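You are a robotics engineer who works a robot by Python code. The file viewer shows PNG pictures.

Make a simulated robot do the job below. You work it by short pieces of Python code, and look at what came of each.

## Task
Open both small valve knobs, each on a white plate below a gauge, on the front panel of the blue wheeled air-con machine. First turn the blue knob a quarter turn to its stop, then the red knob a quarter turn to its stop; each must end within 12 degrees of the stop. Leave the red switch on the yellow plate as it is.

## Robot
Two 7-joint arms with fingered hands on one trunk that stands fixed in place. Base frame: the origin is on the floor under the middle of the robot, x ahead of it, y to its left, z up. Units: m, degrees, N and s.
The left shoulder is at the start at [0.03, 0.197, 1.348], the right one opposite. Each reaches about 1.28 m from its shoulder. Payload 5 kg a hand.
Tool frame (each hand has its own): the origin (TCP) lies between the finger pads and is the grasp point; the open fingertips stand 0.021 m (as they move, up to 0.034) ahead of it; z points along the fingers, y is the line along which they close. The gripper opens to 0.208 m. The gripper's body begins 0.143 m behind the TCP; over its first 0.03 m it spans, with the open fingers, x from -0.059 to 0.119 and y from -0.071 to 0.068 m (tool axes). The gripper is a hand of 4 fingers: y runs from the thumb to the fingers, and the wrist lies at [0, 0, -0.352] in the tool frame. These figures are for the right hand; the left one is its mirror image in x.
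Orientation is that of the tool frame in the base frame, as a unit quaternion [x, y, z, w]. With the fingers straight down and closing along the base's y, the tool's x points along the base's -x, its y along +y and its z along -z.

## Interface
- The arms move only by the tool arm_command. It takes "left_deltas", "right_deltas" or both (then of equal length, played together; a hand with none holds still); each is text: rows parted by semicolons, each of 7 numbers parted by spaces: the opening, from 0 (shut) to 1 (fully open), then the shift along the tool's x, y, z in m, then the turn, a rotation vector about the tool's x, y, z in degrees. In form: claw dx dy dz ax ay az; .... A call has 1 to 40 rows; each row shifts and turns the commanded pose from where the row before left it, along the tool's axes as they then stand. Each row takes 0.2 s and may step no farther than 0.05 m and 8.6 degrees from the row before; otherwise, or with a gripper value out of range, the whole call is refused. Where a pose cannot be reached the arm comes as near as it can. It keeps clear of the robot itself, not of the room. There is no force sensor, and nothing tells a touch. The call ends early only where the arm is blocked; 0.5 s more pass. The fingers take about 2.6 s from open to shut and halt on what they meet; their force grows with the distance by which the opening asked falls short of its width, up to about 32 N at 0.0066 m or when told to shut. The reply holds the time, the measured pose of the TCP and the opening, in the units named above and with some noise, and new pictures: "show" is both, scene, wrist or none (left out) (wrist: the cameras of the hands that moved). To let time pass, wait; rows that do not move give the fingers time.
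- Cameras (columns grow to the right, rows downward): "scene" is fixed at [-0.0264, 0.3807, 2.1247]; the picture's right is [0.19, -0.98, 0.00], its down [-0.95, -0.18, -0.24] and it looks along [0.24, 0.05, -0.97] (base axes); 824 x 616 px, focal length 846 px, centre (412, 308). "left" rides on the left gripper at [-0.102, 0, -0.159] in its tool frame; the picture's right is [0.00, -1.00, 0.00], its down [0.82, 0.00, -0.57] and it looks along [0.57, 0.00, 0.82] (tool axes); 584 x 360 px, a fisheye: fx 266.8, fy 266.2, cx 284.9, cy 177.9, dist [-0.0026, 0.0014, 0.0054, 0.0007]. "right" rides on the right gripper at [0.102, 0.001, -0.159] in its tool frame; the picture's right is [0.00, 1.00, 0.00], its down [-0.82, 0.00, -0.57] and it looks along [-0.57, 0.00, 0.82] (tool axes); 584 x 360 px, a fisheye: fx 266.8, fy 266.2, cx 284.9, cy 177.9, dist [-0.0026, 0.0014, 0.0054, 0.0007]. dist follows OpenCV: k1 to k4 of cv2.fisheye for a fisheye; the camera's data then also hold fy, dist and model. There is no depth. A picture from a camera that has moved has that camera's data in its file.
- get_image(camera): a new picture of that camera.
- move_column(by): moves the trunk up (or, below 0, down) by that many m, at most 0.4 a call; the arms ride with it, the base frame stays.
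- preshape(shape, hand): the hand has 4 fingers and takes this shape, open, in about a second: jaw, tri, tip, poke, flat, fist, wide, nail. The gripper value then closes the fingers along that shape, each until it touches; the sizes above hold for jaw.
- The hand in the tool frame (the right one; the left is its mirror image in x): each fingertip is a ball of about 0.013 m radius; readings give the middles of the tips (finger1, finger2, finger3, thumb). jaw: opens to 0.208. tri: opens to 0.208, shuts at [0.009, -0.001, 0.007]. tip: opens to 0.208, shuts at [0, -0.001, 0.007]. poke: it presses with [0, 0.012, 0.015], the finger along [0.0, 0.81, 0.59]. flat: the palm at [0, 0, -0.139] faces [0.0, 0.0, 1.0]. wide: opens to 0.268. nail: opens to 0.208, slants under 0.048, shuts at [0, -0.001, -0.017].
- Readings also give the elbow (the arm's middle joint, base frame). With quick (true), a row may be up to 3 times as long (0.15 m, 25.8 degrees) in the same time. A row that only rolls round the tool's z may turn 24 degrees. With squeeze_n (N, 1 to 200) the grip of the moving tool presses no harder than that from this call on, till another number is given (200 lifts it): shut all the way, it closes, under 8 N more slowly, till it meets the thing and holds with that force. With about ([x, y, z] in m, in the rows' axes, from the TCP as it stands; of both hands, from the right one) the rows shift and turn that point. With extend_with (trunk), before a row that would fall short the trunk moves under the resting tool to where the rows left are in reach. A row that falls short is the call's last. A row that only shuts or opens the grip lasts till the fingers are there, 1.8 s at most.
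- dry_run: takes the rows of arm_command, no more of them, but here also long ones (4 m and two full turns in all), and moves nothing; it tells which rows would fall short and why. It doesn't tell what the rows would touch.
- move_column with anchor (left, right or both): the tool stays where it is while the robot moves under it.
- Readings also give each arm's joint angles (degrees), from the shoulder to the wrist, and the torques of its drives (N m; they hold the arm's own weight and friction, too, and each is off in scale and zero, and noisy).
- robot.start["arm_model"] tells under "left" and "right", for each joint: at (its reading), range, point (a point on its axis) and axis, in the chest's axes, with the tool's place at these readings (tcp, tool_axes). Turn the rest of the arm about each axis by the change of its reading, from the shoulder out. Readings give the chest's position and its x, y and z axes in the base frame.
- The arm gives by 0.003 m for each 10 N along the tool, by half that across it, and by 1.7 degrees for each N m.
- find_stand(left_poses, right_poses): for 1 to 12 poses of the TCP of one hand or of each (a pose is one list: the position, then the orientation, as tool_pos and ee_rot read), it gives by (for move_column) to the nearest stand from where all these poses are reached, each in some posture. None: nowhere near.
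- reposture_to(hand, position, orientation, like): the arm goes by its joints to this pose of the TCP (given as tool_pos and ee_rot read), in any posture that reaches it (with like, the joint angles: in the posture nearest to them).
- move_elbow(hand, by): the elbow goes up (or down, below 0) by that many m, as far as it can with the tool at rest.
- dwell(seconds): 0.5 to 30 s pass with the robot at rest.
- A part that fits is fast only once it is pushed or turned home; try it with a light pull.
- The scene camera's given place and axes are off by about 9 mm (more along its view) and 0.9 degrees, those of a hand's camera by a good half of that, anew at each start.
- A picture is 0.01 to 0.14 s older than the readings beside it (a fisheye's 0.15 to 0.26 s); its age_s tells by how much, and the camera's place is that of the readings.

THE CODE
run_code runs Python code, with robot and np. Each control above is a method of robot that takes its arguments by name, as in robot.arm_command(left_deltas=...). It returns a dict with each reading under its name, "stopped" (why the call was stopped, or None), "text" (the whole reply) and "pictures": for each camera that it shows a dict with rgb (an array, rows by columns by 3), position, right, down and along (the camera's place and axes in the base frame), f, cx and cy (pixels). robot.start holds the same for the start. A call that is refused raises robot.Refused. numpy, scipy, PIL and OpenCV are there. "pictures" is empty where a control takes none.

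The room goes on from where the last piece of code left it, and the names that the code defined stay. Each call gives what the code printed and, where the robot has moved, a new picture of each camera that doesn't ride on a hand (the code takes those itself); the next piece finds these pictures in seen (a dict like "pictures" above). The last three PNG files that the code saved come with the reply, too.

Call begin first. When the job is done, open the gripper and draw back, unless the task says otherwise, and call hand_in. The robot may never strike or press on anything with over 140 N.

Request:
begin()

```text
The code runs in /workdir/runs/start0.
t: 0.0
left_tool_pos: [0.4611, 0.6979, 0.8906]
left_ee_rot: [0.001, 1.0, 0.0, 0.0]
left_grip_width: 0.208
left_shape: jaw
left_fingertips: [[-0.0372, 0.1164, 0.0083], [-0.0005, 0.1167, 0.0082], [0.0369, 0.117, 0.0077], [-0.0003, -0.1202, 0.0058]]
left_joint angles: [34.1, 38.0, -21.3, 99.2, 0.1, 29.1, 40.5]
left_joint torques: [-10.04, -48.1, 0.07, -13.12, -0.02, -0.21, -0.02]
left_elbow: [0.2913, 0.5017, 1.6118]
right_tool_pos: [0.6528, 0.0114, 0.836]
right_ee_rot: [0.001, 1.0, 0.0, 0.0]
right_grip_width: 0.2081
right_shape: jaw
right_fingertips: [[0.0365, 0.1154, 0.0087], [-0.0001, 0.1155, 0.0085], [-0.0371, 0.1161, 0.0093], [-0.0004, -0.1187, 0.0055]]
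right_joint angles: [-15.0, 62.3, -3.1, 98.0, -36.0, 29.3, -43.5]
right_joint torques: [-14.26, -48.15, 9.46, -5.18, 0.01, -0.39, -0.4]
right_elbow: [0.4613, -0.1541, 1.556]
trunk travel left (down, up): [-0.2, 0.29]
chest position: [0.0055, 0.0027, 1.3479]
chest axes: [[1.0, 0.0, -0.0038], [0.0, 1.0, -0.0025], [0.0038, 0.0025, 1.0]]
at 0 s; pictures: scene
```

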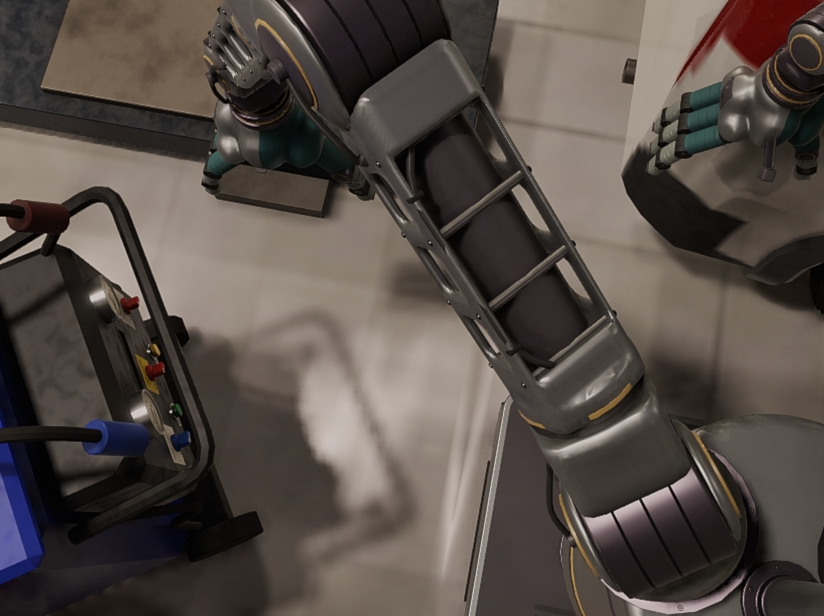

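```python
import json
from PIL import Image
s=robot.start
for k,v in s.items():
    if k not in('pictures','text'): print(k,v)
print({k:{a:b for a,b in v.items() if a!='rgb'} for k,v in s['pictures'].items()})
im=s['pictures']['scene']['rgb']
Image.fromarray(im[180:600,0:300]).resize((900,1260),Image.LANCZOS).save('crop.png')
for c in ['left','right']:
    r=robot.get_image(camera=c)
    p=r['pictures'][c]
    print({a:b for a,b in p.items() if a!='rgb'})
    Image.fromarray(p['rgb']).save(c+'.png')
```

```text
stopped None
t 0.0
left_tool_pos [0.4611, 0.6979, 0.8906]
left_ee_rot [0.001, 1.0, 0.0, 0.0]
left_grip_width 0.208
left_shape jaw
left_fingertips [[-0.0372, 0.1164, 0.0083], [-0.0005, 0.1167, 0.0082], [0.0369, 0.117, 0.0077], [-0.0003, -0.1202, 0.0058]]
left_joint angles [34.1, 38.0, -21.3, 99.2, 0.1, 29.1, 40.5]
left_joint torques [-10.04, -48.1, 0.07, -13.12, -0.02, -0.21, -0.02]
left_elbow [0.2913, 0.5017, 1.6118]
right_tool_pos [0.6528, 0.0114, 0.836]
right_ee_rot [0.001, 1.0, 0.0, 0.0]
right_grip_width 0.2081
right_shape jaw
right_fingertips [[0.0365, 0.1154, 0.0087], [-0.0001, 0.1155, 0.0085], [-0.0371, 0.1161, 0.0093], [-0.0004, -0.1187, 0.0055]]
right_joint angles [-15.0, 62.3, -3.1, 98.0, -36.0, 29.3, -43.5]
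right_joint torques [-14.26, -48.15, 9.46, -5.18, 0.01, -0.39, -0.4]
right_elbow [0.4613, -0.1541, 1.556]
trunk travel left (down, up) [-0.2, 0.29]
chest position [0.0055, 0.0027, 1.3479]
chest axes [[1.0, 0.0, -0.0038], [0.0, 1.0, -0.0025], [0.0038, 0.0025, 1.0]]
arm_model {'left': {'at': [34.09, 37.96, -21.26, 99.19, 0.12, 29.08, 40.51], 'range': [[-129.0, 129.0], [-84.0, 118.0], [-147.0, 147.0], [2.0, 147.0], [-164.0, 164.0], [-115.0, 115.0], [-172.0, 172.0]], 'point': [[0.0255, 0.1329, -0.1651], [0.0248, 0.1935, 0.0023], [0.0976, 0.2786, 0.0921], [0.285, 0.4975, 0.2681], [0.3549, 0.5787, 0.1664], [0.4516, 0.6909, -0.0948], [0.4521, 0.6912, -0.1648]], 'axis': [[-0.0036, 0.3406, 0.9402], [-0.5593, 0.7787, -0.2842], [-0.5071, -0.5926, -0.6258], [-0.7591, 0.651, -0.0015], [-0.3221, -0.3736, 0.8699], [-0.7602, 0.6497, -0.0025], [-0.0073, -0.0047, 1.0]], 'slides': [False, False, False, False, False, False, False], 'tcp': [0.4542, 0.6926, -0.4469], 'tool_axes': [[-1.0, 0.0002, -0.0073], [0.0001, 1.0, 0.0047], [0.0073, 0.0047, -1.0]]}, 'right': {'at': [-14.98, 62.31, -3.08, 97.96, -36.01, 29.27, -43.54], 'range': [[-129.0, 129.0], [-84.0, 118.0], [-147.0, 147.0], [2.0, 147.0], [-164.0, 164.0], [-115.0, 115.0], [-172.0, 172.0]], 'point': [[0.0255, -0.1388, -0.1657], [0.0248, -0.2002, 0.0013], [0.1473, -0.1924, 0.0757], [0.4531, -0.1583, 0.2146], [0.5407, -0.1032, 0.1092], [0.6436, 0.0043, -0.1516], [0.644, 0.0046, -0.2216]], 'axis': [[0.0036, 0.3453, -0.9385], [-0.2598, 0.9066, 0.3325], [0.8534, 0.0544, 0.5184], [-0.2351, 0.9278, 0.2898], [0.3425, 0.3581, -0.8686], [-0.725, 0.6887, -0.002], [0.0066, 0.0042, -1.0]], 'slides': [False, False, False, False, False, False, False], 'tcp': [0.6459, 0.0058, -0.5038], 'tool_axes': [[-1.0, -0.0002, -0.0066], [-0.0002, 1.0, 0.0042], [0.0066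, 0.0042, -1.0]]}}
{'scene': {'position': array([-0.0264,  0.3807,  2.1247]), 'right': array([ 0.1903, -0.9817,  0.    ]), 'down': array([-0.9523, -0.1846, -0.2428]), 'along': array([ 0.2383,  0.0462, -0.9701]), 'f': 846.2, 'cx': 412.0, 'cy': 308.0, 'age_s': 0.105}, 'right': {'position': array([0.5519, 0.0105, 0.996 ]), 'right': array([ 0.0044,  1.    , -0.0017]), 'down': array([ 0.8216, -0.0026,  0.5701]), 'along': array([ 0.5701, -0.0039, -0.8216]), 'f': 266.8, 'cx': 284.9, 'cy': 177.9, 'fy': 266.2, 'dist': array([-0.0026,  0.0014,  0.0054,  0.0007]), 'model': 'fisheye', 'age_s': 0.197}, 'left': {'position': array([0.5623, 0.6978, 1.0494]), 'right': array([ 0.0049, -1.    ,  0.0013]), 'down': array([-0.8202, -0.0033,  0.5721]), 'along': array([-0.5721, -0.0039, -0.8202]), 'f': 266.8, 'cx': 284.9, 'cy': 177.9, 'fy': 266.2, 'dist': array([-0.0026,  0.0014,  0.0054,  0.0007]), 'model': 'fisheye', 'age_s': 0.223}}
{'position': array([0.5623, 0.6978, 1.0494]), 'right': array([ 0.0049, -1.    ,  0.0013]), 'down': array([-0.8202, -0.0033,  0.5721]), 'along': array([-0.5721, -0.0039, -0.8202]), 'f': 266.8, 'cx': 284.9, 'cy': 177.9, 'fy': 266.2, 'dist': array([-0.0026,  0.0014,  0.0054,  0.0007]), 'model': 'fisheye', 'age_s': 0.223}
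{'position': array([0.5519, 0.0105, 0.996 ]), 'right': array([ 0.0044,  1.    , -0.0017]), 'down': array([ 0.8216, -0.0026,  0.5701]), 'along': array([ 0.5701, -0.0039, -0.8216]), 'f': 266.8, 'cx': 284.9, 'cy': 177.9, 'fy': 266.2, 'dist': array([-0.0026,  0.0014,  0.0054,  0.0007]), 'model': 'fisheye', 'age_s': 0.197}
at 0 s; pictures: crop.png, left.png, right.png
```

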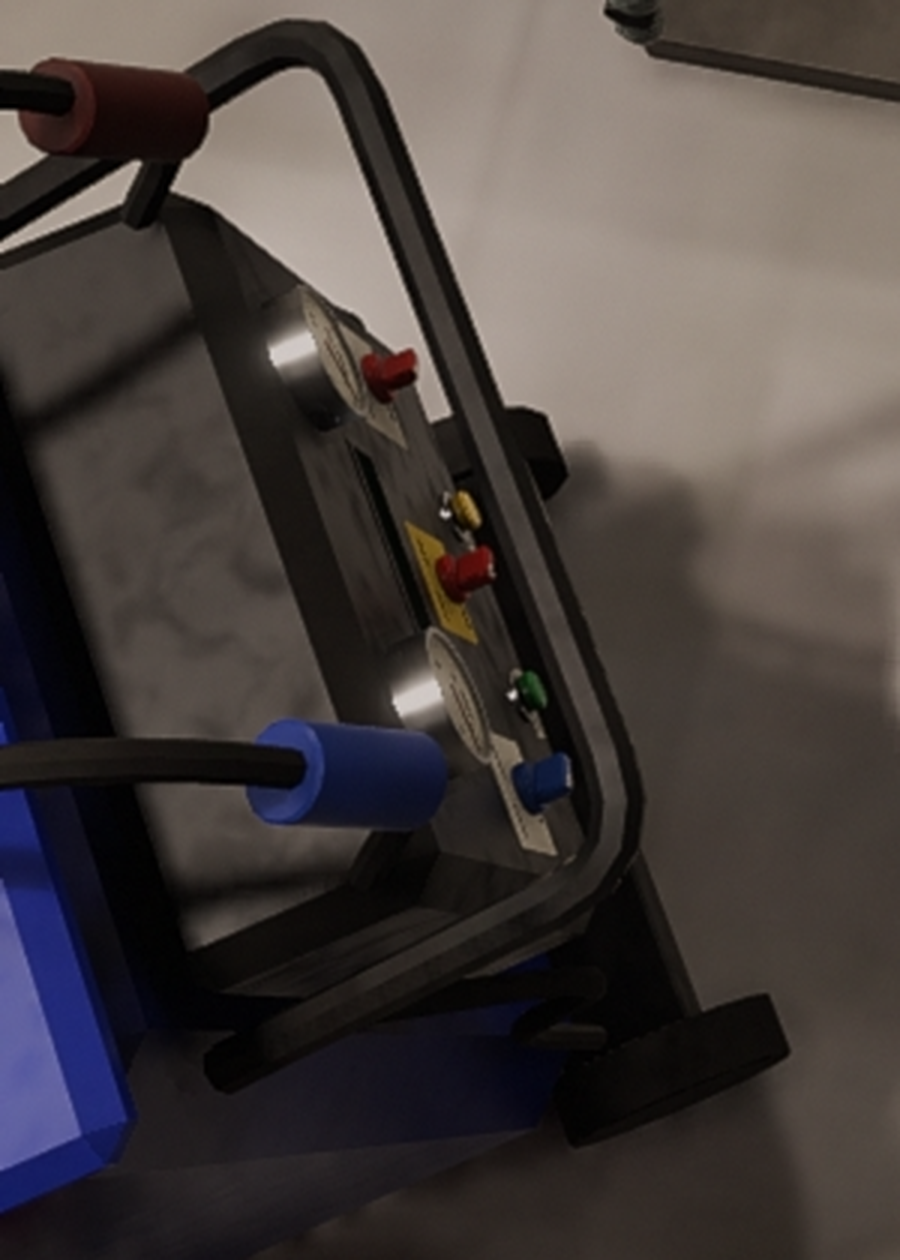

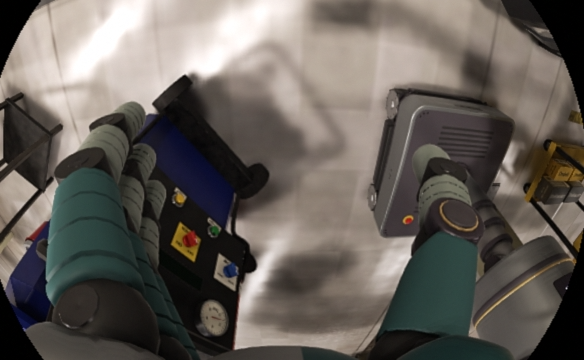

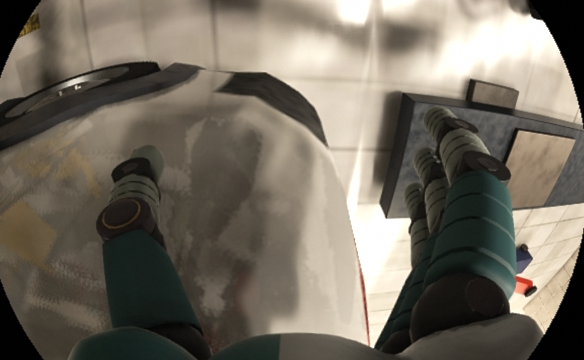

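```python
import cv2
from scipy.spatial.transform import Rotation as Rot
np.set_printoptions(precision=4,suppress=True)
def ray(p,u,v):
    if p.get('model')=='fisheye':
        K=np.array([[p['f'],0,p['cx']],[0,p['fy'],p['cy']],[0,0,1]])
        xd=(u-p['cx'])/p['f']; yd=(v-p['cy'])/p['fy']
        td=np.hypot(xd,yd); k=p['dist']; th=td
        for _ in range(20):
            th=td/(1+k[0]*th**2+k[1]*th**4+k[2]*th**6+k[3]*th**8)
        d=np.array([xd/max(td,1e-9)*np.sin(th),yd/max(td,1e-9)*np.sin(th),np.cos(th)])
    else:
        d=np.array([(u-p['cx'])/p['f'],(v-p['cy'])/p['f'],1])
    w=d[0]*p['right']+d[1]*p['down']+d[2]*p['along']
    return np.array(p['position']),w/np.linalg.norm(w)
def proj(p,X):
    d=np.array(X)-p['position']
    x,y,z=d@p['right'],d@p['down'],d@p['along']
    if p.get('model')=='fisheye':
        r=np.hypot(x,y); th=np.arctan2(r,z); k=p['dist']
        td=th*(1+k[0]*th**2+k[1]*th**4+k[2]*th**6+k[3]*th**8)
        return np.array([p['cx']+p['f']*td*x/r,p['cy']+p['fy']*td*y/r])
    return np.array([p['cx']+p['f']*x/z,p['cy']+p['f']*y/z])
def tri(rays):
    A=np.zeros((3,3));b=np.zeros(3)
    for o,d in rays:
        M=np.eye(3)-np.outer(d,d);A+=M;b+=M@o
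    X=np.linalg.solve(A,b)
    return X,[float(np.linalg.norm(np.cross(X-o,d))) for o,d in rays]
S0=s['pictures']['scene']; L0=robot.get_image(camera='left')['pictures']['left']
for n,a,b in [('blue',(181,440),(230,271)),('sw',(156,370),(190,239)),('green',(176,410),(214,230)),('yel',(154,350),(179,198)),('gaugeB',(153,411),(213,319))]:
    print(n,tri([ray(S0,*a),ray(L0,*b)]))
Image.fromarray(L0['rgb'][150:360,120:300]).resize((900,1050),Image.LANCZOS).save('crop.png')
```

```text
blue (array([0.0289, 0.8098, 0.6749]), [0.017940045952727416, 0.017940045952727572])
sw (array([0.14  , 0.8835, 0.6747]), [0.018154300293279014, 0.018154300293278868])
green (array([0.0834, 0.8562, 0.5899]), [0.01750303532592721, 0.017503035325927056])
yel (array([0.1855, 0.9244, 0.5908]), [0.01772488934486173, 0.017724889344861612])
gaugeB (array([0.0598, 0.8219, 0.8212]), [0.01773948127561618, 0.017739481275616063])
at 0 s; pictures: crop.png
```

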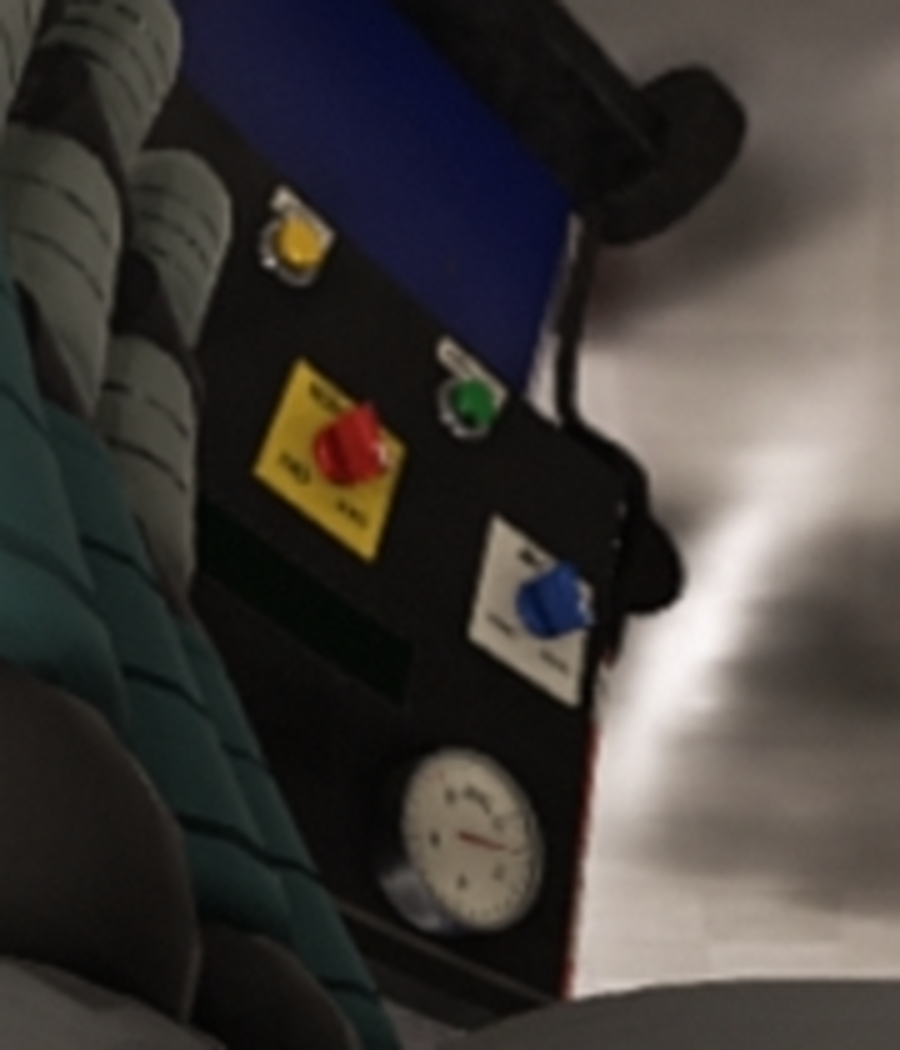

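```python
from scipy.optimize import least_squares
AM=robot.start['arm_model']['left']
last=robot.start
def fk(q,chest=None,full=False):
    if chest is None: chest=last
    R=np.eye(3);t=np.zeros(3);pts=[]
    for i in range(7):
        ax=np.array(AM['axis'][i]);ax=ax/np.linalg.norm(ax);p=np.array(AM['point'][i])
        pts.append(R@p+t)
        Ri=Rot.from_rotvec(ax*np.radians(q[i]-AM['at'][i])).as_matrix()
        t=t+R@(p-Ri@p);R=R@Ri
    C=np.array(chest['chest axes']).T;c=np.array(chest['chest position'])
    P=C@(R@np.array(AM['tcp'])+t)+c
    Rt=C@R@np.array(AM['tool_axes']).T
    if full: return P,Rt,np.array([C@p+c for p in pts])
    return P,Rt
print(fk(last['left_joint angles'],full=True))
def pose(r=None):
    r=r or last
    return np.array(r['left_tool_pos']),Rot.from_quat(r['left_ee_rot']).as_matrix()
def rows_to(P0,R0,P1,R1,g,step=0.03,astep=6,n=None):
    rv=Rot.from_matrix(R0.T@R1).as_rotvec()
    if n is None: n=int(max(1,np.ceil(np.linalg.norm(P1-P0)/step),np.ceil(np.degrees(np.linalg.norm(rv))/astep)))
    rows=[];R=R0.copy()
    dR=Rot.from_rotvec(rv/n).as_matrix()
    for i in range(n):
        d=R.T@((P1-P0)/n)
        rows.append([g,*d,*np.degrees(rv/n)])
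        R=R@dR
    return rows
def txt(rows): return '; '.join(' '.join('%.5f'%x for x in r) for r in rows)
nrm=np.array([0.552,-0.834,0]);nrm/=np.linalg.norm(nrm)
up=np.array([0,0,1.]);av=np.cross(up,nrm)
def Rface(roll,n=None,pitch=0):
    # roll=0: camera on top. roll>0 clockwise as seen facing the panel
    n=nrm if n is None else n
    z=-n;x=-(up-(up@n)*n);x/=np.linalg.norm(x);y=np.cross(z,x)
    R=np.column_stack([x,y,z])
    return R@Rot.from_euler('y',pitch,degrees=True).as_matrix()@Rot.from_euler('z',roll,degrees=True).as_matrix()
P0,R0=pose()
Pv=np.array([0.14,0.8835,0.70])+0.28*nrm
for roll in [0,45,90,135,180,-45]:
    rows=rows_to(P0,R0,Pv,Rface(roll),1)
    print(roll,len(rows),robot.dry_run(left_deltas=txt(rows))['text'])
```

```text
(array([0.4571, 0.6942, 0.897 ]), array([[-1.    ,  0.0002,  0.002 ],
       [ 0.0003,  1.    ,  0.0019],
       [-0.002 ,  0.0019, -1.    ]]), array([[0.0304, 0.1352, 1.1824],
       [0.0303, 0.1962, 1.3496],
       [0.1035, 0.2816, 1.4389],
       [0.2917, 0.501 , 1.6134],
       [0.361 , 0.5819, 1.5111],
       [0.4564, 0.6935, 1.2492],
       [0.4565, 0.6936, 1.1792]]))
0 24 every row is in reach
left fingertips at the last pose, as now bent (base frame): [[0.192, 0.59, 0.739], [0.192, 0.59, 0.702], [0.192, 0.59, 0.665], [0.39, 0.719, 0.702]]
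45 19 every row is in reach
left fingertips at the last pose, as now bent (base frame): [[0.242, 0.623, 0.811], [0.22, 0.609, 0.785], [0.198, 0.595, 0.758], [0.361, 0.7, 0.617]]
90 16 every row is in reach
left fingertips at the last pose, as now bent (base frame): [[0.32, 0.675, 0.819], [0.289, 0.654, 0.819], [0.258, 0.634, 0.819], [0.29, 0.653, 0.582]]
135 16 every row is in reach
left fingertips at the last pose, as now bent (base frame): [[0.38, 0.715, 0.758], [0.358, 0.7, 0.785], [0.336, 0.686, 0.811], [0.22, 0.606, 0.617]]
180 18 every row is in reach
left fingertips at the last pose, as now bent (base frame): [[0.387, 0.72, 0.665], [0.387, 0.719, 0.702], [0.387, 0.719, 0.739], [0.19, 0.586, 0.702]]
-45 29 every row is in reach
left fingertips at the last pose, as now bent (base frame): [[0.199, 0.594, 0.645], [0.22, 0.609, 0.619], [0.242, 0.623, 0.593], [0.361, 0.7, 0.787]]
at 0 s; pictures: scene
```

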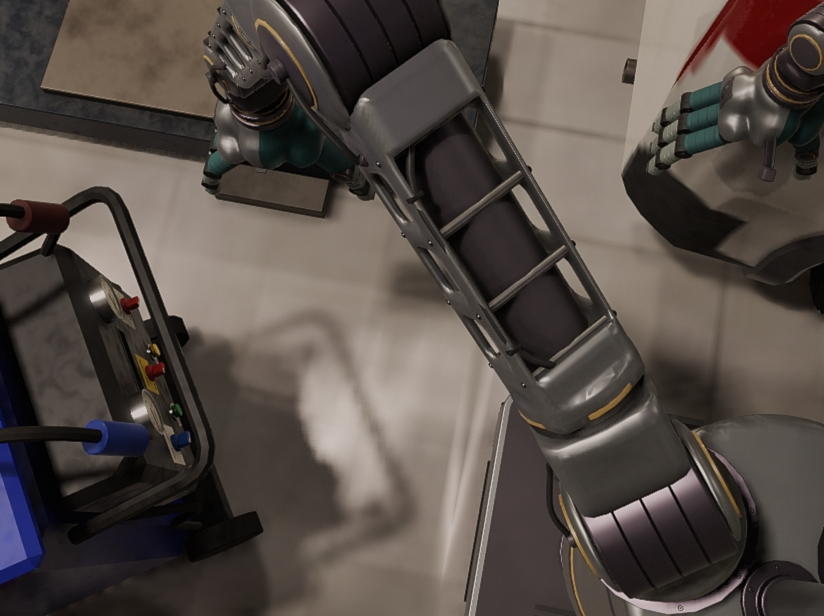

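```python
views=[]
def status(r):
    print('stopped',r['stopped'],'t',r['t'])
    for k in ['left_tool_pos','left_ee_rot','left_grip_width','left_fingertips','left_joint angles','left_joint torques','left_elbow','chest position']:
        print(' ',k,r.get(k))
def cmd(rows,**kw):
    global last
    r=robot.arm_command(left_deltas=txt(rows),show='none',**kw)
    last=r
    if r['stopped']: print('STOPPED',r['text'])
    return r
def goto(P1,R1,g,step=0.03,astep=6,**kw):
    P0,R0=pose()
    rows=rows_to(P0,R0,np.array(P1),R1,g,step,astep)
    for i in range(0,len(rows),40):
        r=cmd(rows[i:i+40],**kw)
        if r['stopped']: break
    return r
def snap(name='left.png',scale=2):
    r=robot.get_image(camera='left');p=r['pictures']['left']
    p=dict(p);p['rd']={k:v for k,v in r.items() if k not in('pictures','text')}
    views.append(p)
    if name: Image.fromarray(p['rgb']).resize((584*scale,360*scale),Image.LANCZOS).save(name)
    print('view',len(views)-1,p['position'])
    return p
r=goto(Pv,Rface(90),1)
status(r)
robot.dwell(seconds=0.5)
p=snap()
print(p['rd'].keys())
```

```text
stopped None t 4.4
  left_tool_pos [0.2941, 0.6477, 0.7025]
  left_ee_rot [-0.204, 0.678, 0.676, -0.204]
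  left_grip_width 0.2081
  left_fingertips [[-0.0372, 0.1164, 0.0083], [-0.0005, 0.1167, 0.0082], [0.0369, 0.117, 0.0077], [0.0002, -0.1183, 0.0063]]
  left_joint angles [1.4, 117.9, -53.1, 70.4, -31.4, 66.5, 162.6]
  left_joint torques [-11.49, -37.77, -12.41, 5.62, -1.5, 4.73, -0.08]
  left_elbow [0.4403, 0.1548, 1.0976]
  chest position [0.0056, 0.0009, 1.3468]
view 0 [0.467  0.5713 0.704 ]
dict_keys(['stopped', 'taken'])
at 5 s; pictures: scene, left.png
```

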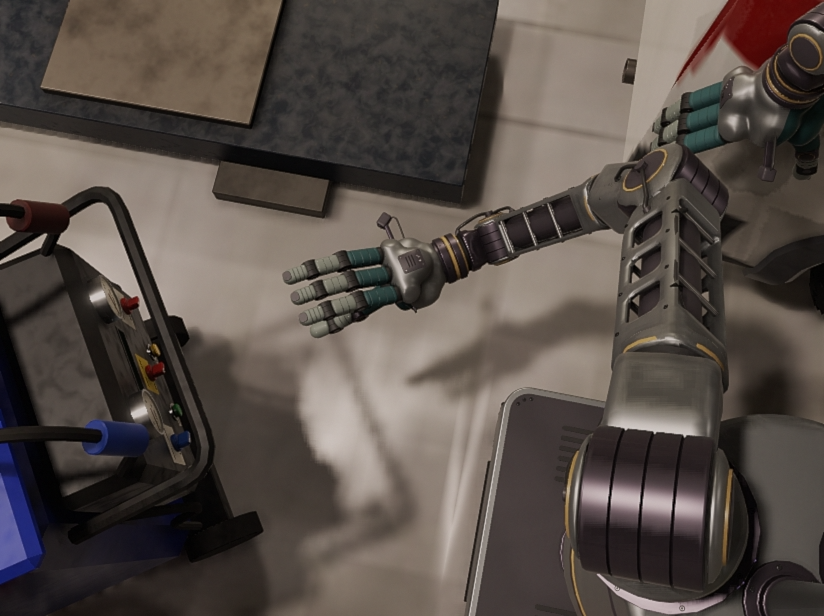

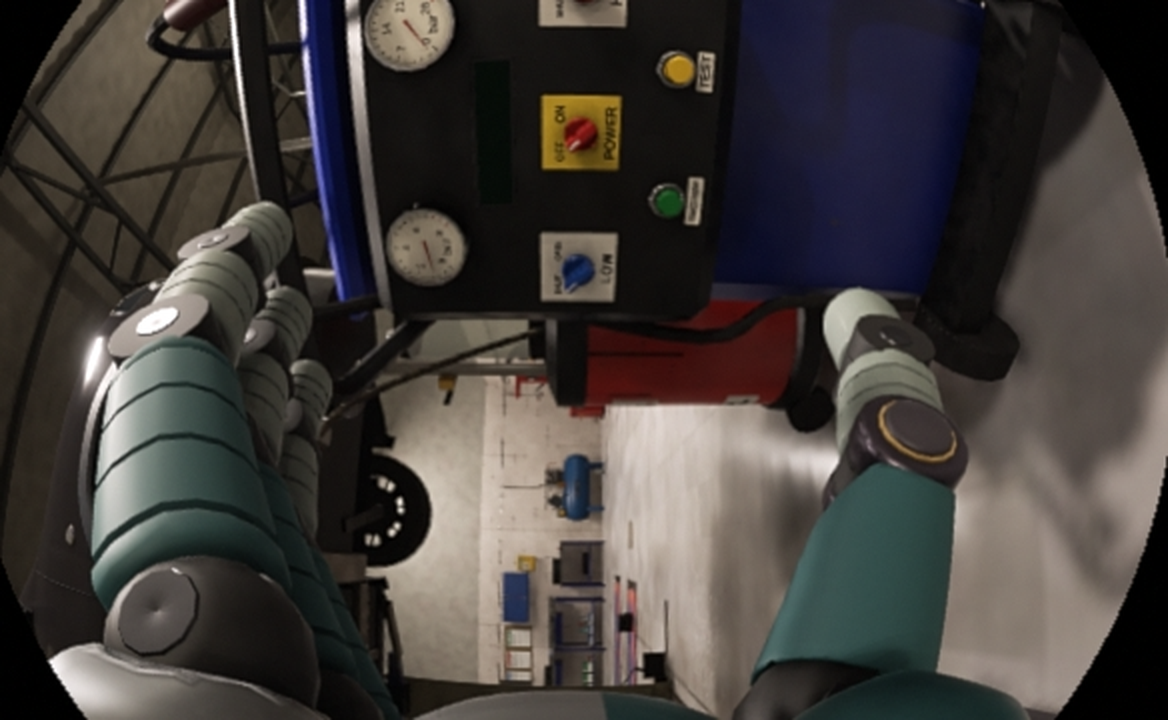

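```python
def crop(p,c,half,name,scale=8,rot=0,gain=1.0,marks=None):
    u,v=int(round(c[0])),int(round(c[1]))
    im=Image.fromarray(np.clip(p['rgb'].astype(float)*gain,0,255).astype(np.uint8)).crop((u-half,v-half,u+half,v+half)).resize((2*half*scale,2*half*scale),Image.BICUBIC)
    if marks is not None:
        from PIL import ImageDraw
        d=ImageDraw.Draw(im)
        for m in marks:
            x=(m[0]-(u-half)+0.5)*scale;y=(m[1]-(v-half)+0.5)*scale
            d.ellipse((x-2,y-2,x+2,y+2),fill=(0,255,0))
    if rot: im=im.rotate(rot,expand=True)
    im.save(name);print(name,'origin',u-half,v-half,'scale',scale)
crop(views[0],(289,100),60,'c0.png',8,rot=-90)
Pv2=np.array([0.14,0.8835,0.69])+0.20*nrm
r=goto(Pv2,Rface(0),1)
status(r)
robot.dwell(seconds=0.5)
p=snap()
```

```text
c0.png origin 229 40 scale 8
stopped None t 6.4
  left_tool_pos [0.289, 0.6548, 0.7019]
  left_ee_rot [-0.272, 0.655, 0.69, -0.143]
  left_grip_width 0.2081
  left_fingertips [[-0.0372, 0.1164, 0.0083], [-0.0005, 0.1167, 0.0082], [0.0369, 0.117, 0.0077], [0.0002, -0.1183, 0.0063]]
  left_joint angles [2.4, 117.7, -53.6, 70.1, -31.4, 66.2, 173.0]
  left_joint torques [-11.48, -37.22, -12.11, 5.91, -1.43, 4.72, -0.12]
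  left_elbow [0.4409, 0.1611, 1.1017]
  chest position [0.0059, 0.0015, 1.3471]
view 1 [0.4619 0.5801 0.7229]
at 7 s; pictures: scene, c0.png, left.png
```

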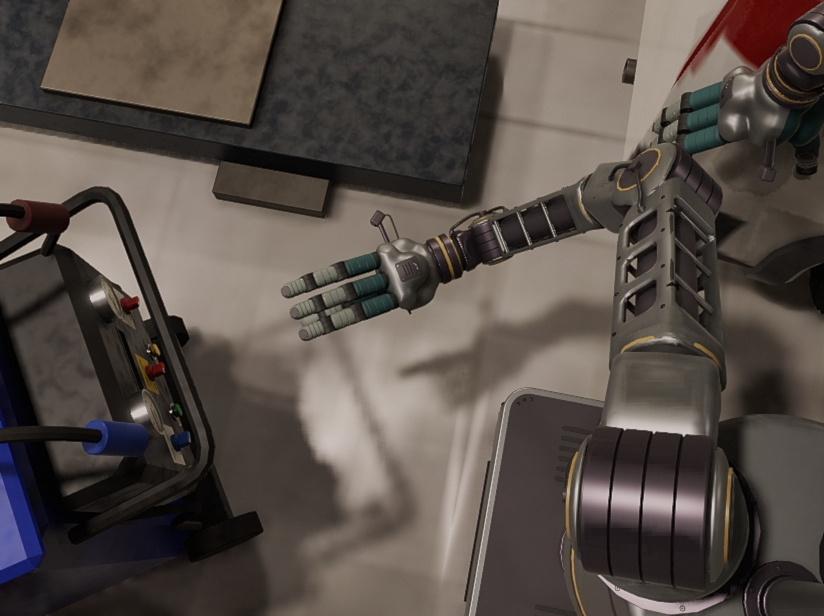

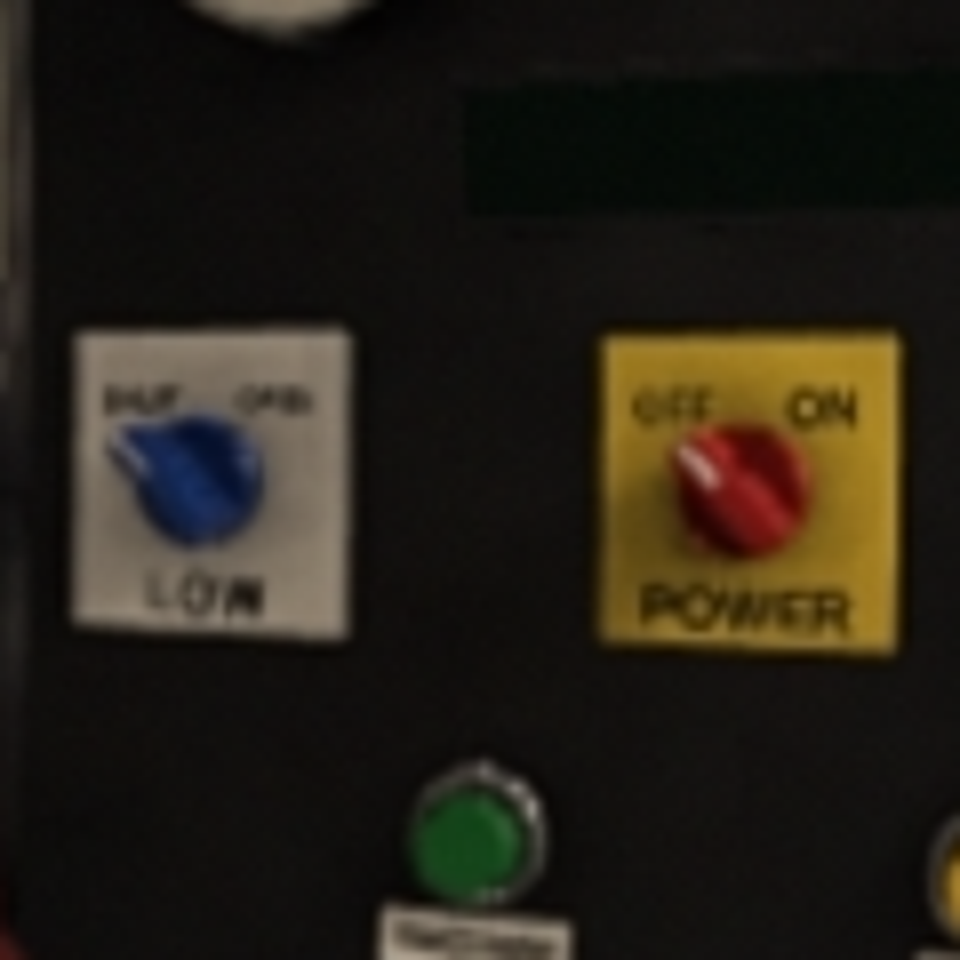

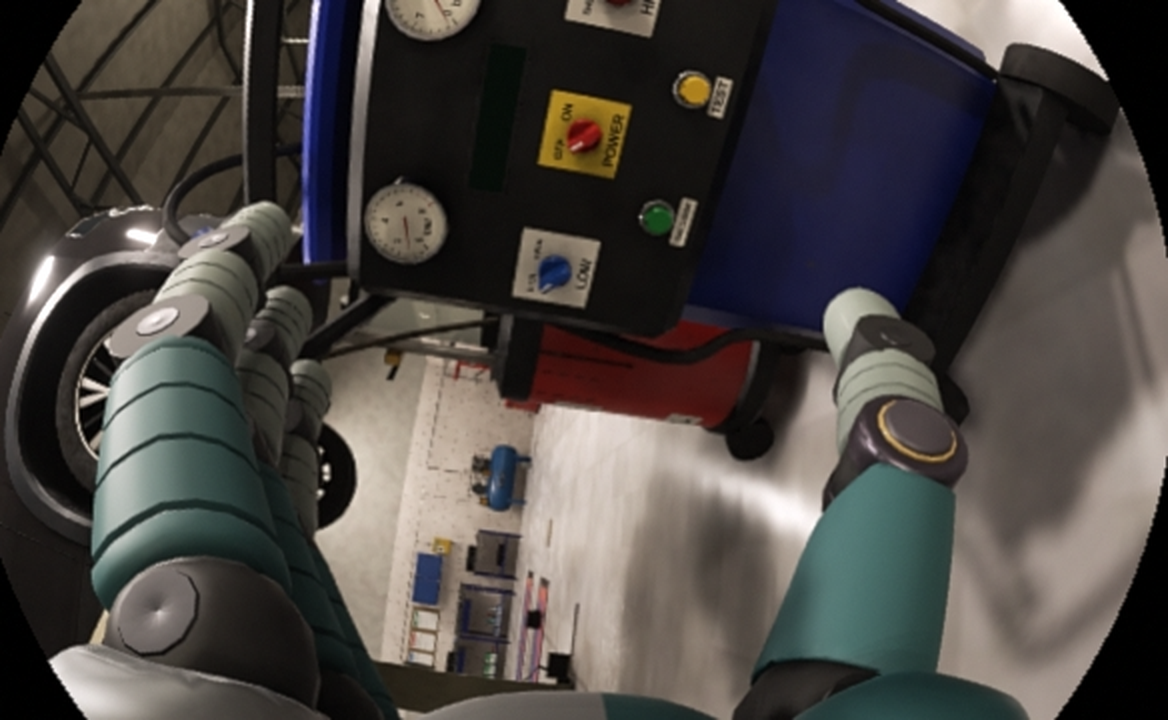

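```python
print(last['text'])
r=goto(np.array([0.14,0.8835,0.69])+0.24*nrm,Rface(135),1)
status(r)
r=robot.preshape(shape='tip',hand='left');last=r
print(r['text'])
p=snap()
r=cmd([[0.2,0,0,0,0,0,0]]);r=robot.dwell(seconds=1);last=r
status(r)
p=snap('left2.png')
```

```text
t: 6.4
left_tool_pos: [0.289, 0.6548, 0.7019]
left_ee_rot: [-0.272, 0.655, 0.69, -0.143]
left_grip_width: 0.2081
left_shape: jaw
left_fingertips: [[-0.0372, 0.1164, 0.0083], [-0.0005, 0.1167, 0.0082], [0.0369, 0.117, 0.0077], [0.0002, -0.1183, 0.0063]]
left_joint angles: [2.4, 117.7, -53.6, 70.1, -31.4, 66.2, 173.0]
left_joint torques: [-11.48, -37.22, -12.11, 5.91, -1.43, 4.72, -0.12]
left_elbow: [0.4409, 0.1611, 1.1017]
left hand out of reach, approached as far as the arm can: row 3 (row 3: joint 2, 7 at its end (1 is at the shoulder); short by 0.006 m and 6.0 degrees)
right_tool_pos: [0.6528, 0.0112, 0.836]
right_ee_rot: [0.001, 1.0, -0.001, 0.0]
right_grip_width: 0.2081
right_shape: jaw
right_fingertips: [[0.0365, 0.1154, 0.0087], [-0.0001, 0.1155, 0.0085], [-0.0371, 0.1161, 0.0093], [-0.0004, -0.1187, 0.0055]]
right_joint angles: [-15.1, 62.5, -3.1, 97.8, -36.0, 29.4, -43.4]
right_joint torques: [-15.07, -48.41, 9.09, -6.21, 0.17, -0.67, -0.31]
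right_elbow: [0.4578, -0.1555, 1.5601]
left joints allow a turn about the tool's z of: [360.0, 0.0]
trunk travel left (down, up): [-0.2, 0.29]
chest position: [0.0059, 0.0015, 1.3471]
chest axes: [[1.0, 0.0, -0.0041], [0.0, 1.0, -0.0011], [0.0041, 0.0011, 1.0]]
stopped None t 9.4
  left_tool_pos [0.2724, 0.6843, 0.6887]
  left_ee_rot [0.074, 0.703, 0.546, -0.449]
  left_grip_width 0.2081
  left_fingertips [[-0.0372, 0.1164, 0.0083], [-0.0005, 0.1167, 0.0082], [0.0369, 0.117, 0.0077], [0.0002, -0.1183, 0.0063]]
  left_joint angles [13.2, 111.5, -42.6, 68.4, -51.5, 72.2, 126.6]
  left_joint torques [-12.03, -39.54, -10.39, 1.74, -0.62, 4.98, 0.11]
  left_elbow [0.4418, 0.2472, 1.1108]
  chest position [0.0056, 0.0023, 1.3468]
t: 10.3
left_tool_pos: [0.2731, 0.6849, 0.6886]
left_ee_rot: [0.073, 0.703, 0.548, -0.448]
left_grip_width: 0.2081
left_shape: tip
left_fingertips: [[-0.0373, 0.1605, -0.0162], [-0.0005, 0.1167, 0.0082], [0.0369, 0.1601, -0.0157], [-0.0004, -0.1201, 0.0059]]
left_joint angles: [13.2, 111.6, -42.6, 68.3, -51.5, 72.2, 126.8]
left_joint torques: [-11.22, -39.45, -10.34, 2.03, -0.63, 4.93, 0.17]
left_elbow: [0.4418, 0.2472, 1.1108]
right_tool_pos: [0.6528, 0.0113, 0.836]
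right_ee_rot: [0.001, 1.0, -0.001, 0.0]
right_grip_width: 0.2081
right_shape: jaw
right_fingertips: [[0.0365, 0.1154, 0.0087], [-0.0001, 0.1155, 0.0085], [-0.0371, 0.1161, 0.0093], [-0.0004, -0.1187, 0.0055]]
right_joint angles: [-15.1, 62.5, -3.1, 97.8, -36.0, 29.4, -43.5]
right_joint torques: [-14.83, -49.67, 8.31, -5.44, -0.02, -0.27, -0.5]
right_elbow: [0.4606, -0.154, 1.5566]
trunk travel left (down, up): [-0.2, 0.29]
chest position: [0.0056, 0.0022, 1.3468]
chest axes: [[1.0, 0.0, -0.0041], [0.0, 1.0, -0.0014], [0.0041, 0.0014, 1.0]]
view 2 [0.4203 0.5904 0.6175]
stopped None t 14.8
  left_tool_pos [0.2731, 0.6849, 0.6886]
  left_ee_rot [0.073, 0.703, 0.547, -0.448]
  left_grip_width 0.0415
  left_fingertips [[-0.0371, 0.1606, -0.0174], [0.0005, 0.0327, 0.0085], [0.0366, 0.1617, -0.0167], [0.0, -0.0356, 0.0059]]
  left_joint angles [13.2, 111.5, -42.6, 68.3, -51.5, 72.2, 126.8]
  left_joint torques [-11.36, -39.09, -10.18, 2.4, -0.63, 5.0, 0.15]
  left_elbow [0.4418, 0.2472, 1.1108]
  chest position [0.0056, 0.0022, 1.3468]
view 3 [0.4204 0.5905 0.6176]
at 15 s; pictures: scene, left.png, left2.png
```

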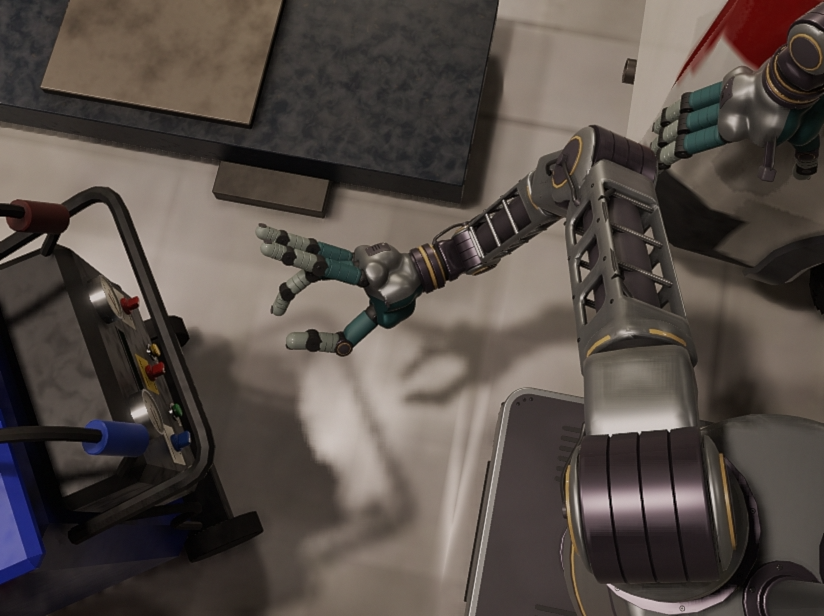

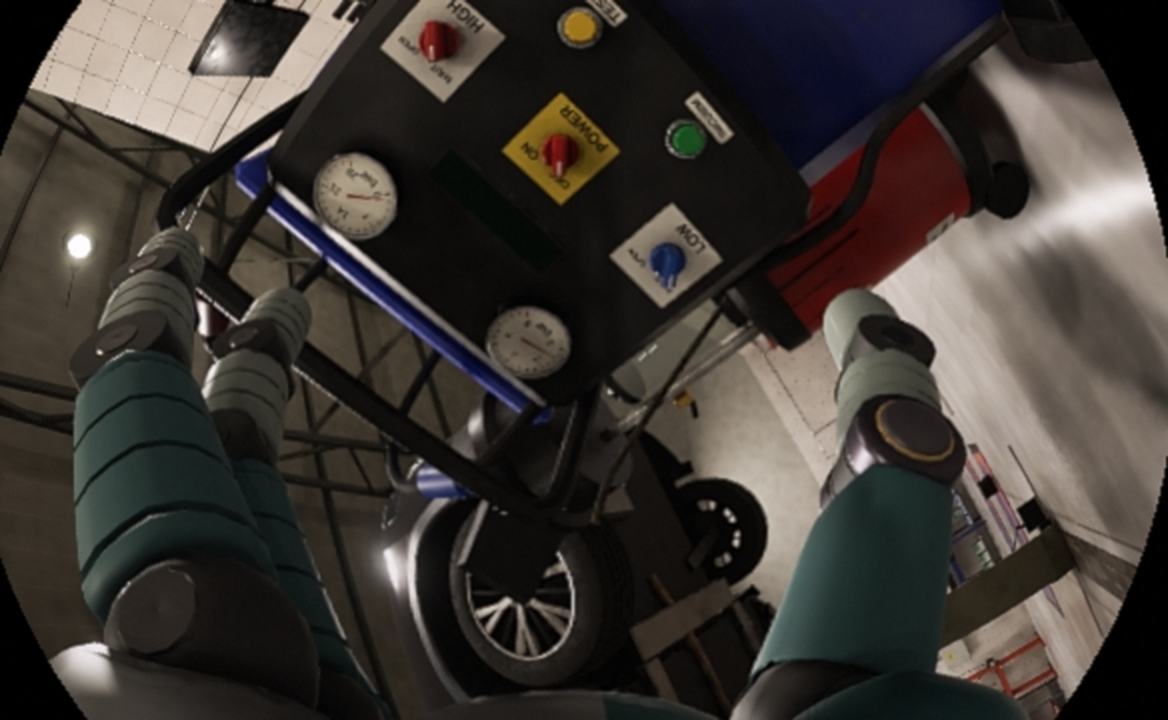

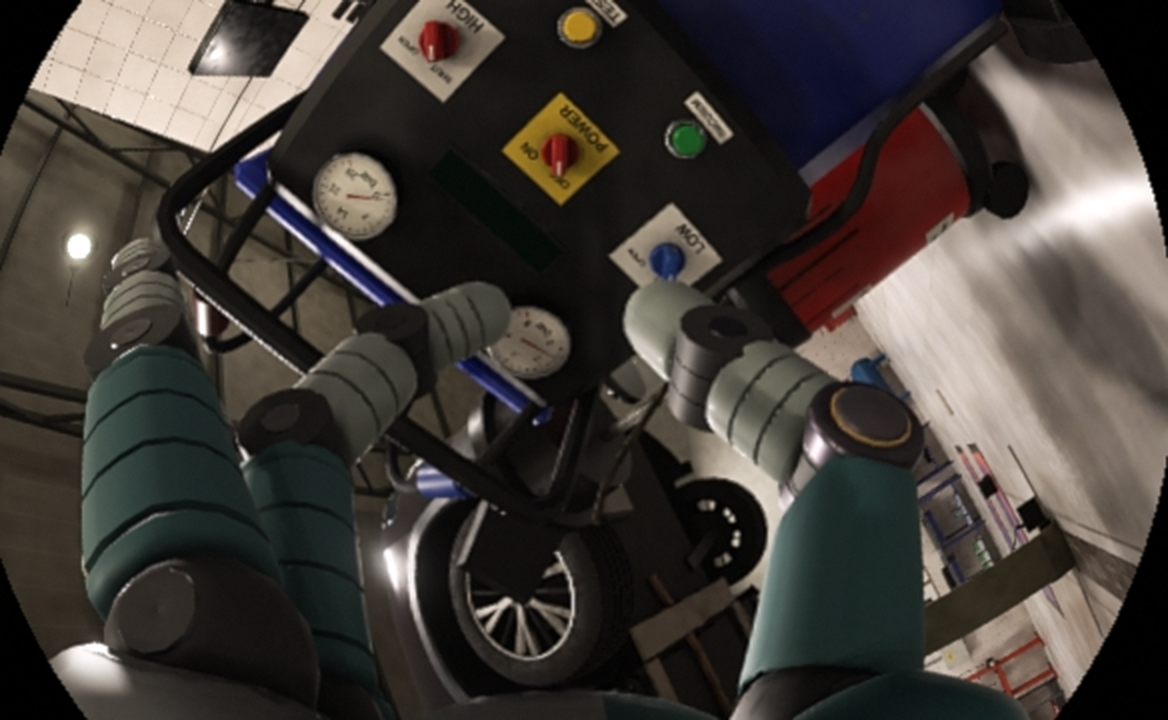

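```python
def h(u,v): return ((u+0.5)/2-0.5,(v+0.5)/2-0.5)
obs={'bTL':{0:(541,302),1:(513,296),2:(661,308)},'bTR':{0:(541,232),1:(523,227),2:(610,256)},'bBR':{0:(618,233),1:(601,239),2:(673,204)},'bBL':{0:(615,302),1:(586,309),2:(722,260)},
'yTL':{0:(542,169),1:(537,165),2:(563,205)},'yTR':{0:(542,95),1:(552,89),2:(502,152)},'yBR':{0:(622,96),1:(632,104),2:(561,92)},'yBL':{0:(620,170),1:(616,179),2:(620,152)},
'rTL':{0:(539,26),1:(565,19),2:(445,102)},'rBL':{0:(627,27),1:(654,37),2:(505,36)},
'green':{0:(665,201),1:(657,219),2:(686,140)},'yel':{0:(679,69),1:(692,90),2:(579,26)},'gB':{0:(426,246),1:(405,223),2:(528,343)}}
E={}
for k,o in obs.items():
    X,e=tri([ray(views[i],*h(*uv)) for i,uv in o.items()]);E[k]=X;print(k,X,np.round(e,4),'n',round(X@nrm,4))
def goto(P1,R1,g,step=0.03,astep=6,**kw):
    P0,R0=pose()
    rows=rows_to(P0,R0,np.array(P1),R1,g,step,astep)
    for i in range(0,len(rows),40):
        r=cmd(rows[i:i+40],**kw)
        if r['stopped']: break
        if 'out of reach' in r['text']:
            print([l for l in r['text'].split('\n') if 'out of reach' in l]);break
    return r
def settle(t=0.6):
    global last
    last=robot.dwell(seconds=t);return last
_snap=snap
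def snap(name='left.png',scale=2):
    settle()
    p=_snap(name,scale);p['rd']={k:v for k,v in last.items() if k not in('pictures','text')}
    return p
C0=np.array([0.14,0.8835,0.675])
r=goto(C0+0.20*nrm+0.08*av,Rface(180),0.6);status(r);snap('a.png')
r=goto(C0+0.20*nrm+0.05*av,Rface(240),0.6);status(r);snap('b.png')
r=goto(C0+0.20*nrm-0.05*av,Rface(315),0.6);status(r);snap('c.png')
```

```text
bTL [-0.0061  0.8168  0.7293] [0.0013 0.0007 0.0009] n -0.6845
bTR [0.0463 0.8636 0.7297] [0.0008 0.0003 0.0009] n -0.6946
bBR [0.0493 0.8614 0.6563] [0.0004 0.0018 0.0021] n -0.6912
bBL [-0.0004  0.8134  0.6565] [0.0004 0.0006 0.0007] n -0.6785
yTL [0.0928 0.9033 0.7274] [0.0008 0.0007 0.0001] n -0.7021
yTR [0.157  0.9356 0.7265] [0.0003 0.0006 0.0009] n -0.6936
yBR [0.1573 0.936  0.6574] [0.0003 0.0008 0.0006] n -0.6937
yBL [0.109  0.889  0.6576] [0.0005 0.0003 0.0005] n -0.6812
rTL [0.2068 0.974  0.7279] [0.0009 0.0007 0.0002] n -0.6981
rBL [0.2128 0.9653 0.6544] [0.0013 0.0011 0.0002] n -0.6875
green [0.0796 0.8777 0.6122] [0.0021 0.0016 0.0005] n -0.688
yel [0.1814 0.9485 0.6098] [0.0006 0.0012 0.0008] n -0.6908
gB [0.0583 0.8417 0.8363] [0.0011 0.0005 0.0006] n -0.6698
stopped None t 17.0
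  left_tool_pos [0.3174, 0.7622, 0.6765]
  left_ee_rot [0.335, 0.623, 0.334, -0.622]
  left_grip_width 0.1247
  left_fingertips [[-0.0371, 0.1606, -0.0174], [0.0006, 0.0749, 0.0094], [0.0366, 0.1617, -0.0167], [-0.0001, -0.0773, 0.0062]]
  left_joint angles [24.5, 111.0, -41.6, 51.6, -59.0, 78.1, 73.6]
  left_joint torques [-12.1, -43.2, -9.58, -3.22, -1.43, 4.82, 0.3]
  left_elbow [0.4133, 0.3239, 1.0895]
  chest position [0.0057, 0.0025, 1.3468]
view 4 [0.4064 0.6301 0.5737]
stopped None t 20.4
  left_tool_pos [0.2918, 0.7431, 0.6752]
  left_ee_rot [-0.601, -0.371, 0.022, 0.708]
  left_grip_width 0.1244
  left_fingertips [[-0.0371, 0.1606, -0.0174], [0.0006, 0.0749, 0.0094], [0.0366, 0.1617, -0.0167], [-0.0001, -0.0773, 0.0062]]
  left_joint angles [25.3, 108.4, -35.2, 58.1, -66.0, 79.8, 20.0]
  left_joint torques [-11.42, -42.06, -8.08, -3.04, -0.94, 4.92, -0.06]
  left_elbow [0.4211, 0.3311, 1.0996]
  chest position [0.0037, 0.0036, 1.3478]
view 5 [0.3055 0.5611 0.6236]
stopped None t 23.9
  left_tool_pos [0.2073, 0.6898, 0.6747]
  left_ee_rot [0.702, -0.073, -0.45, -0.548]
  left_grip_width 0.1244
  left_fingertips [[-0.0371, 0.1606, -0.0174], [0.0006, 0.0749, 0.0094], [0.0366, 0.1617, -0.0167], [-0.0001, -0.0773, 0.0062]]
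  left_joint angles [25.7, 106.3, -28.5, 72.7, -72.5, 80.5, -41.1]
  left_joint torques [-9.62, -38.22, -7.26, 1.69, 0.43, 5.11, -0.32]
  left_elbow [0.4245, 0.339, 1.1168]
  chest position [0.0054, 0.0024, 1.348]
view 6 [0.2354 0.5181 0.7459]
at 25 s; pictures: scene, a.png, b.png, c.png
```

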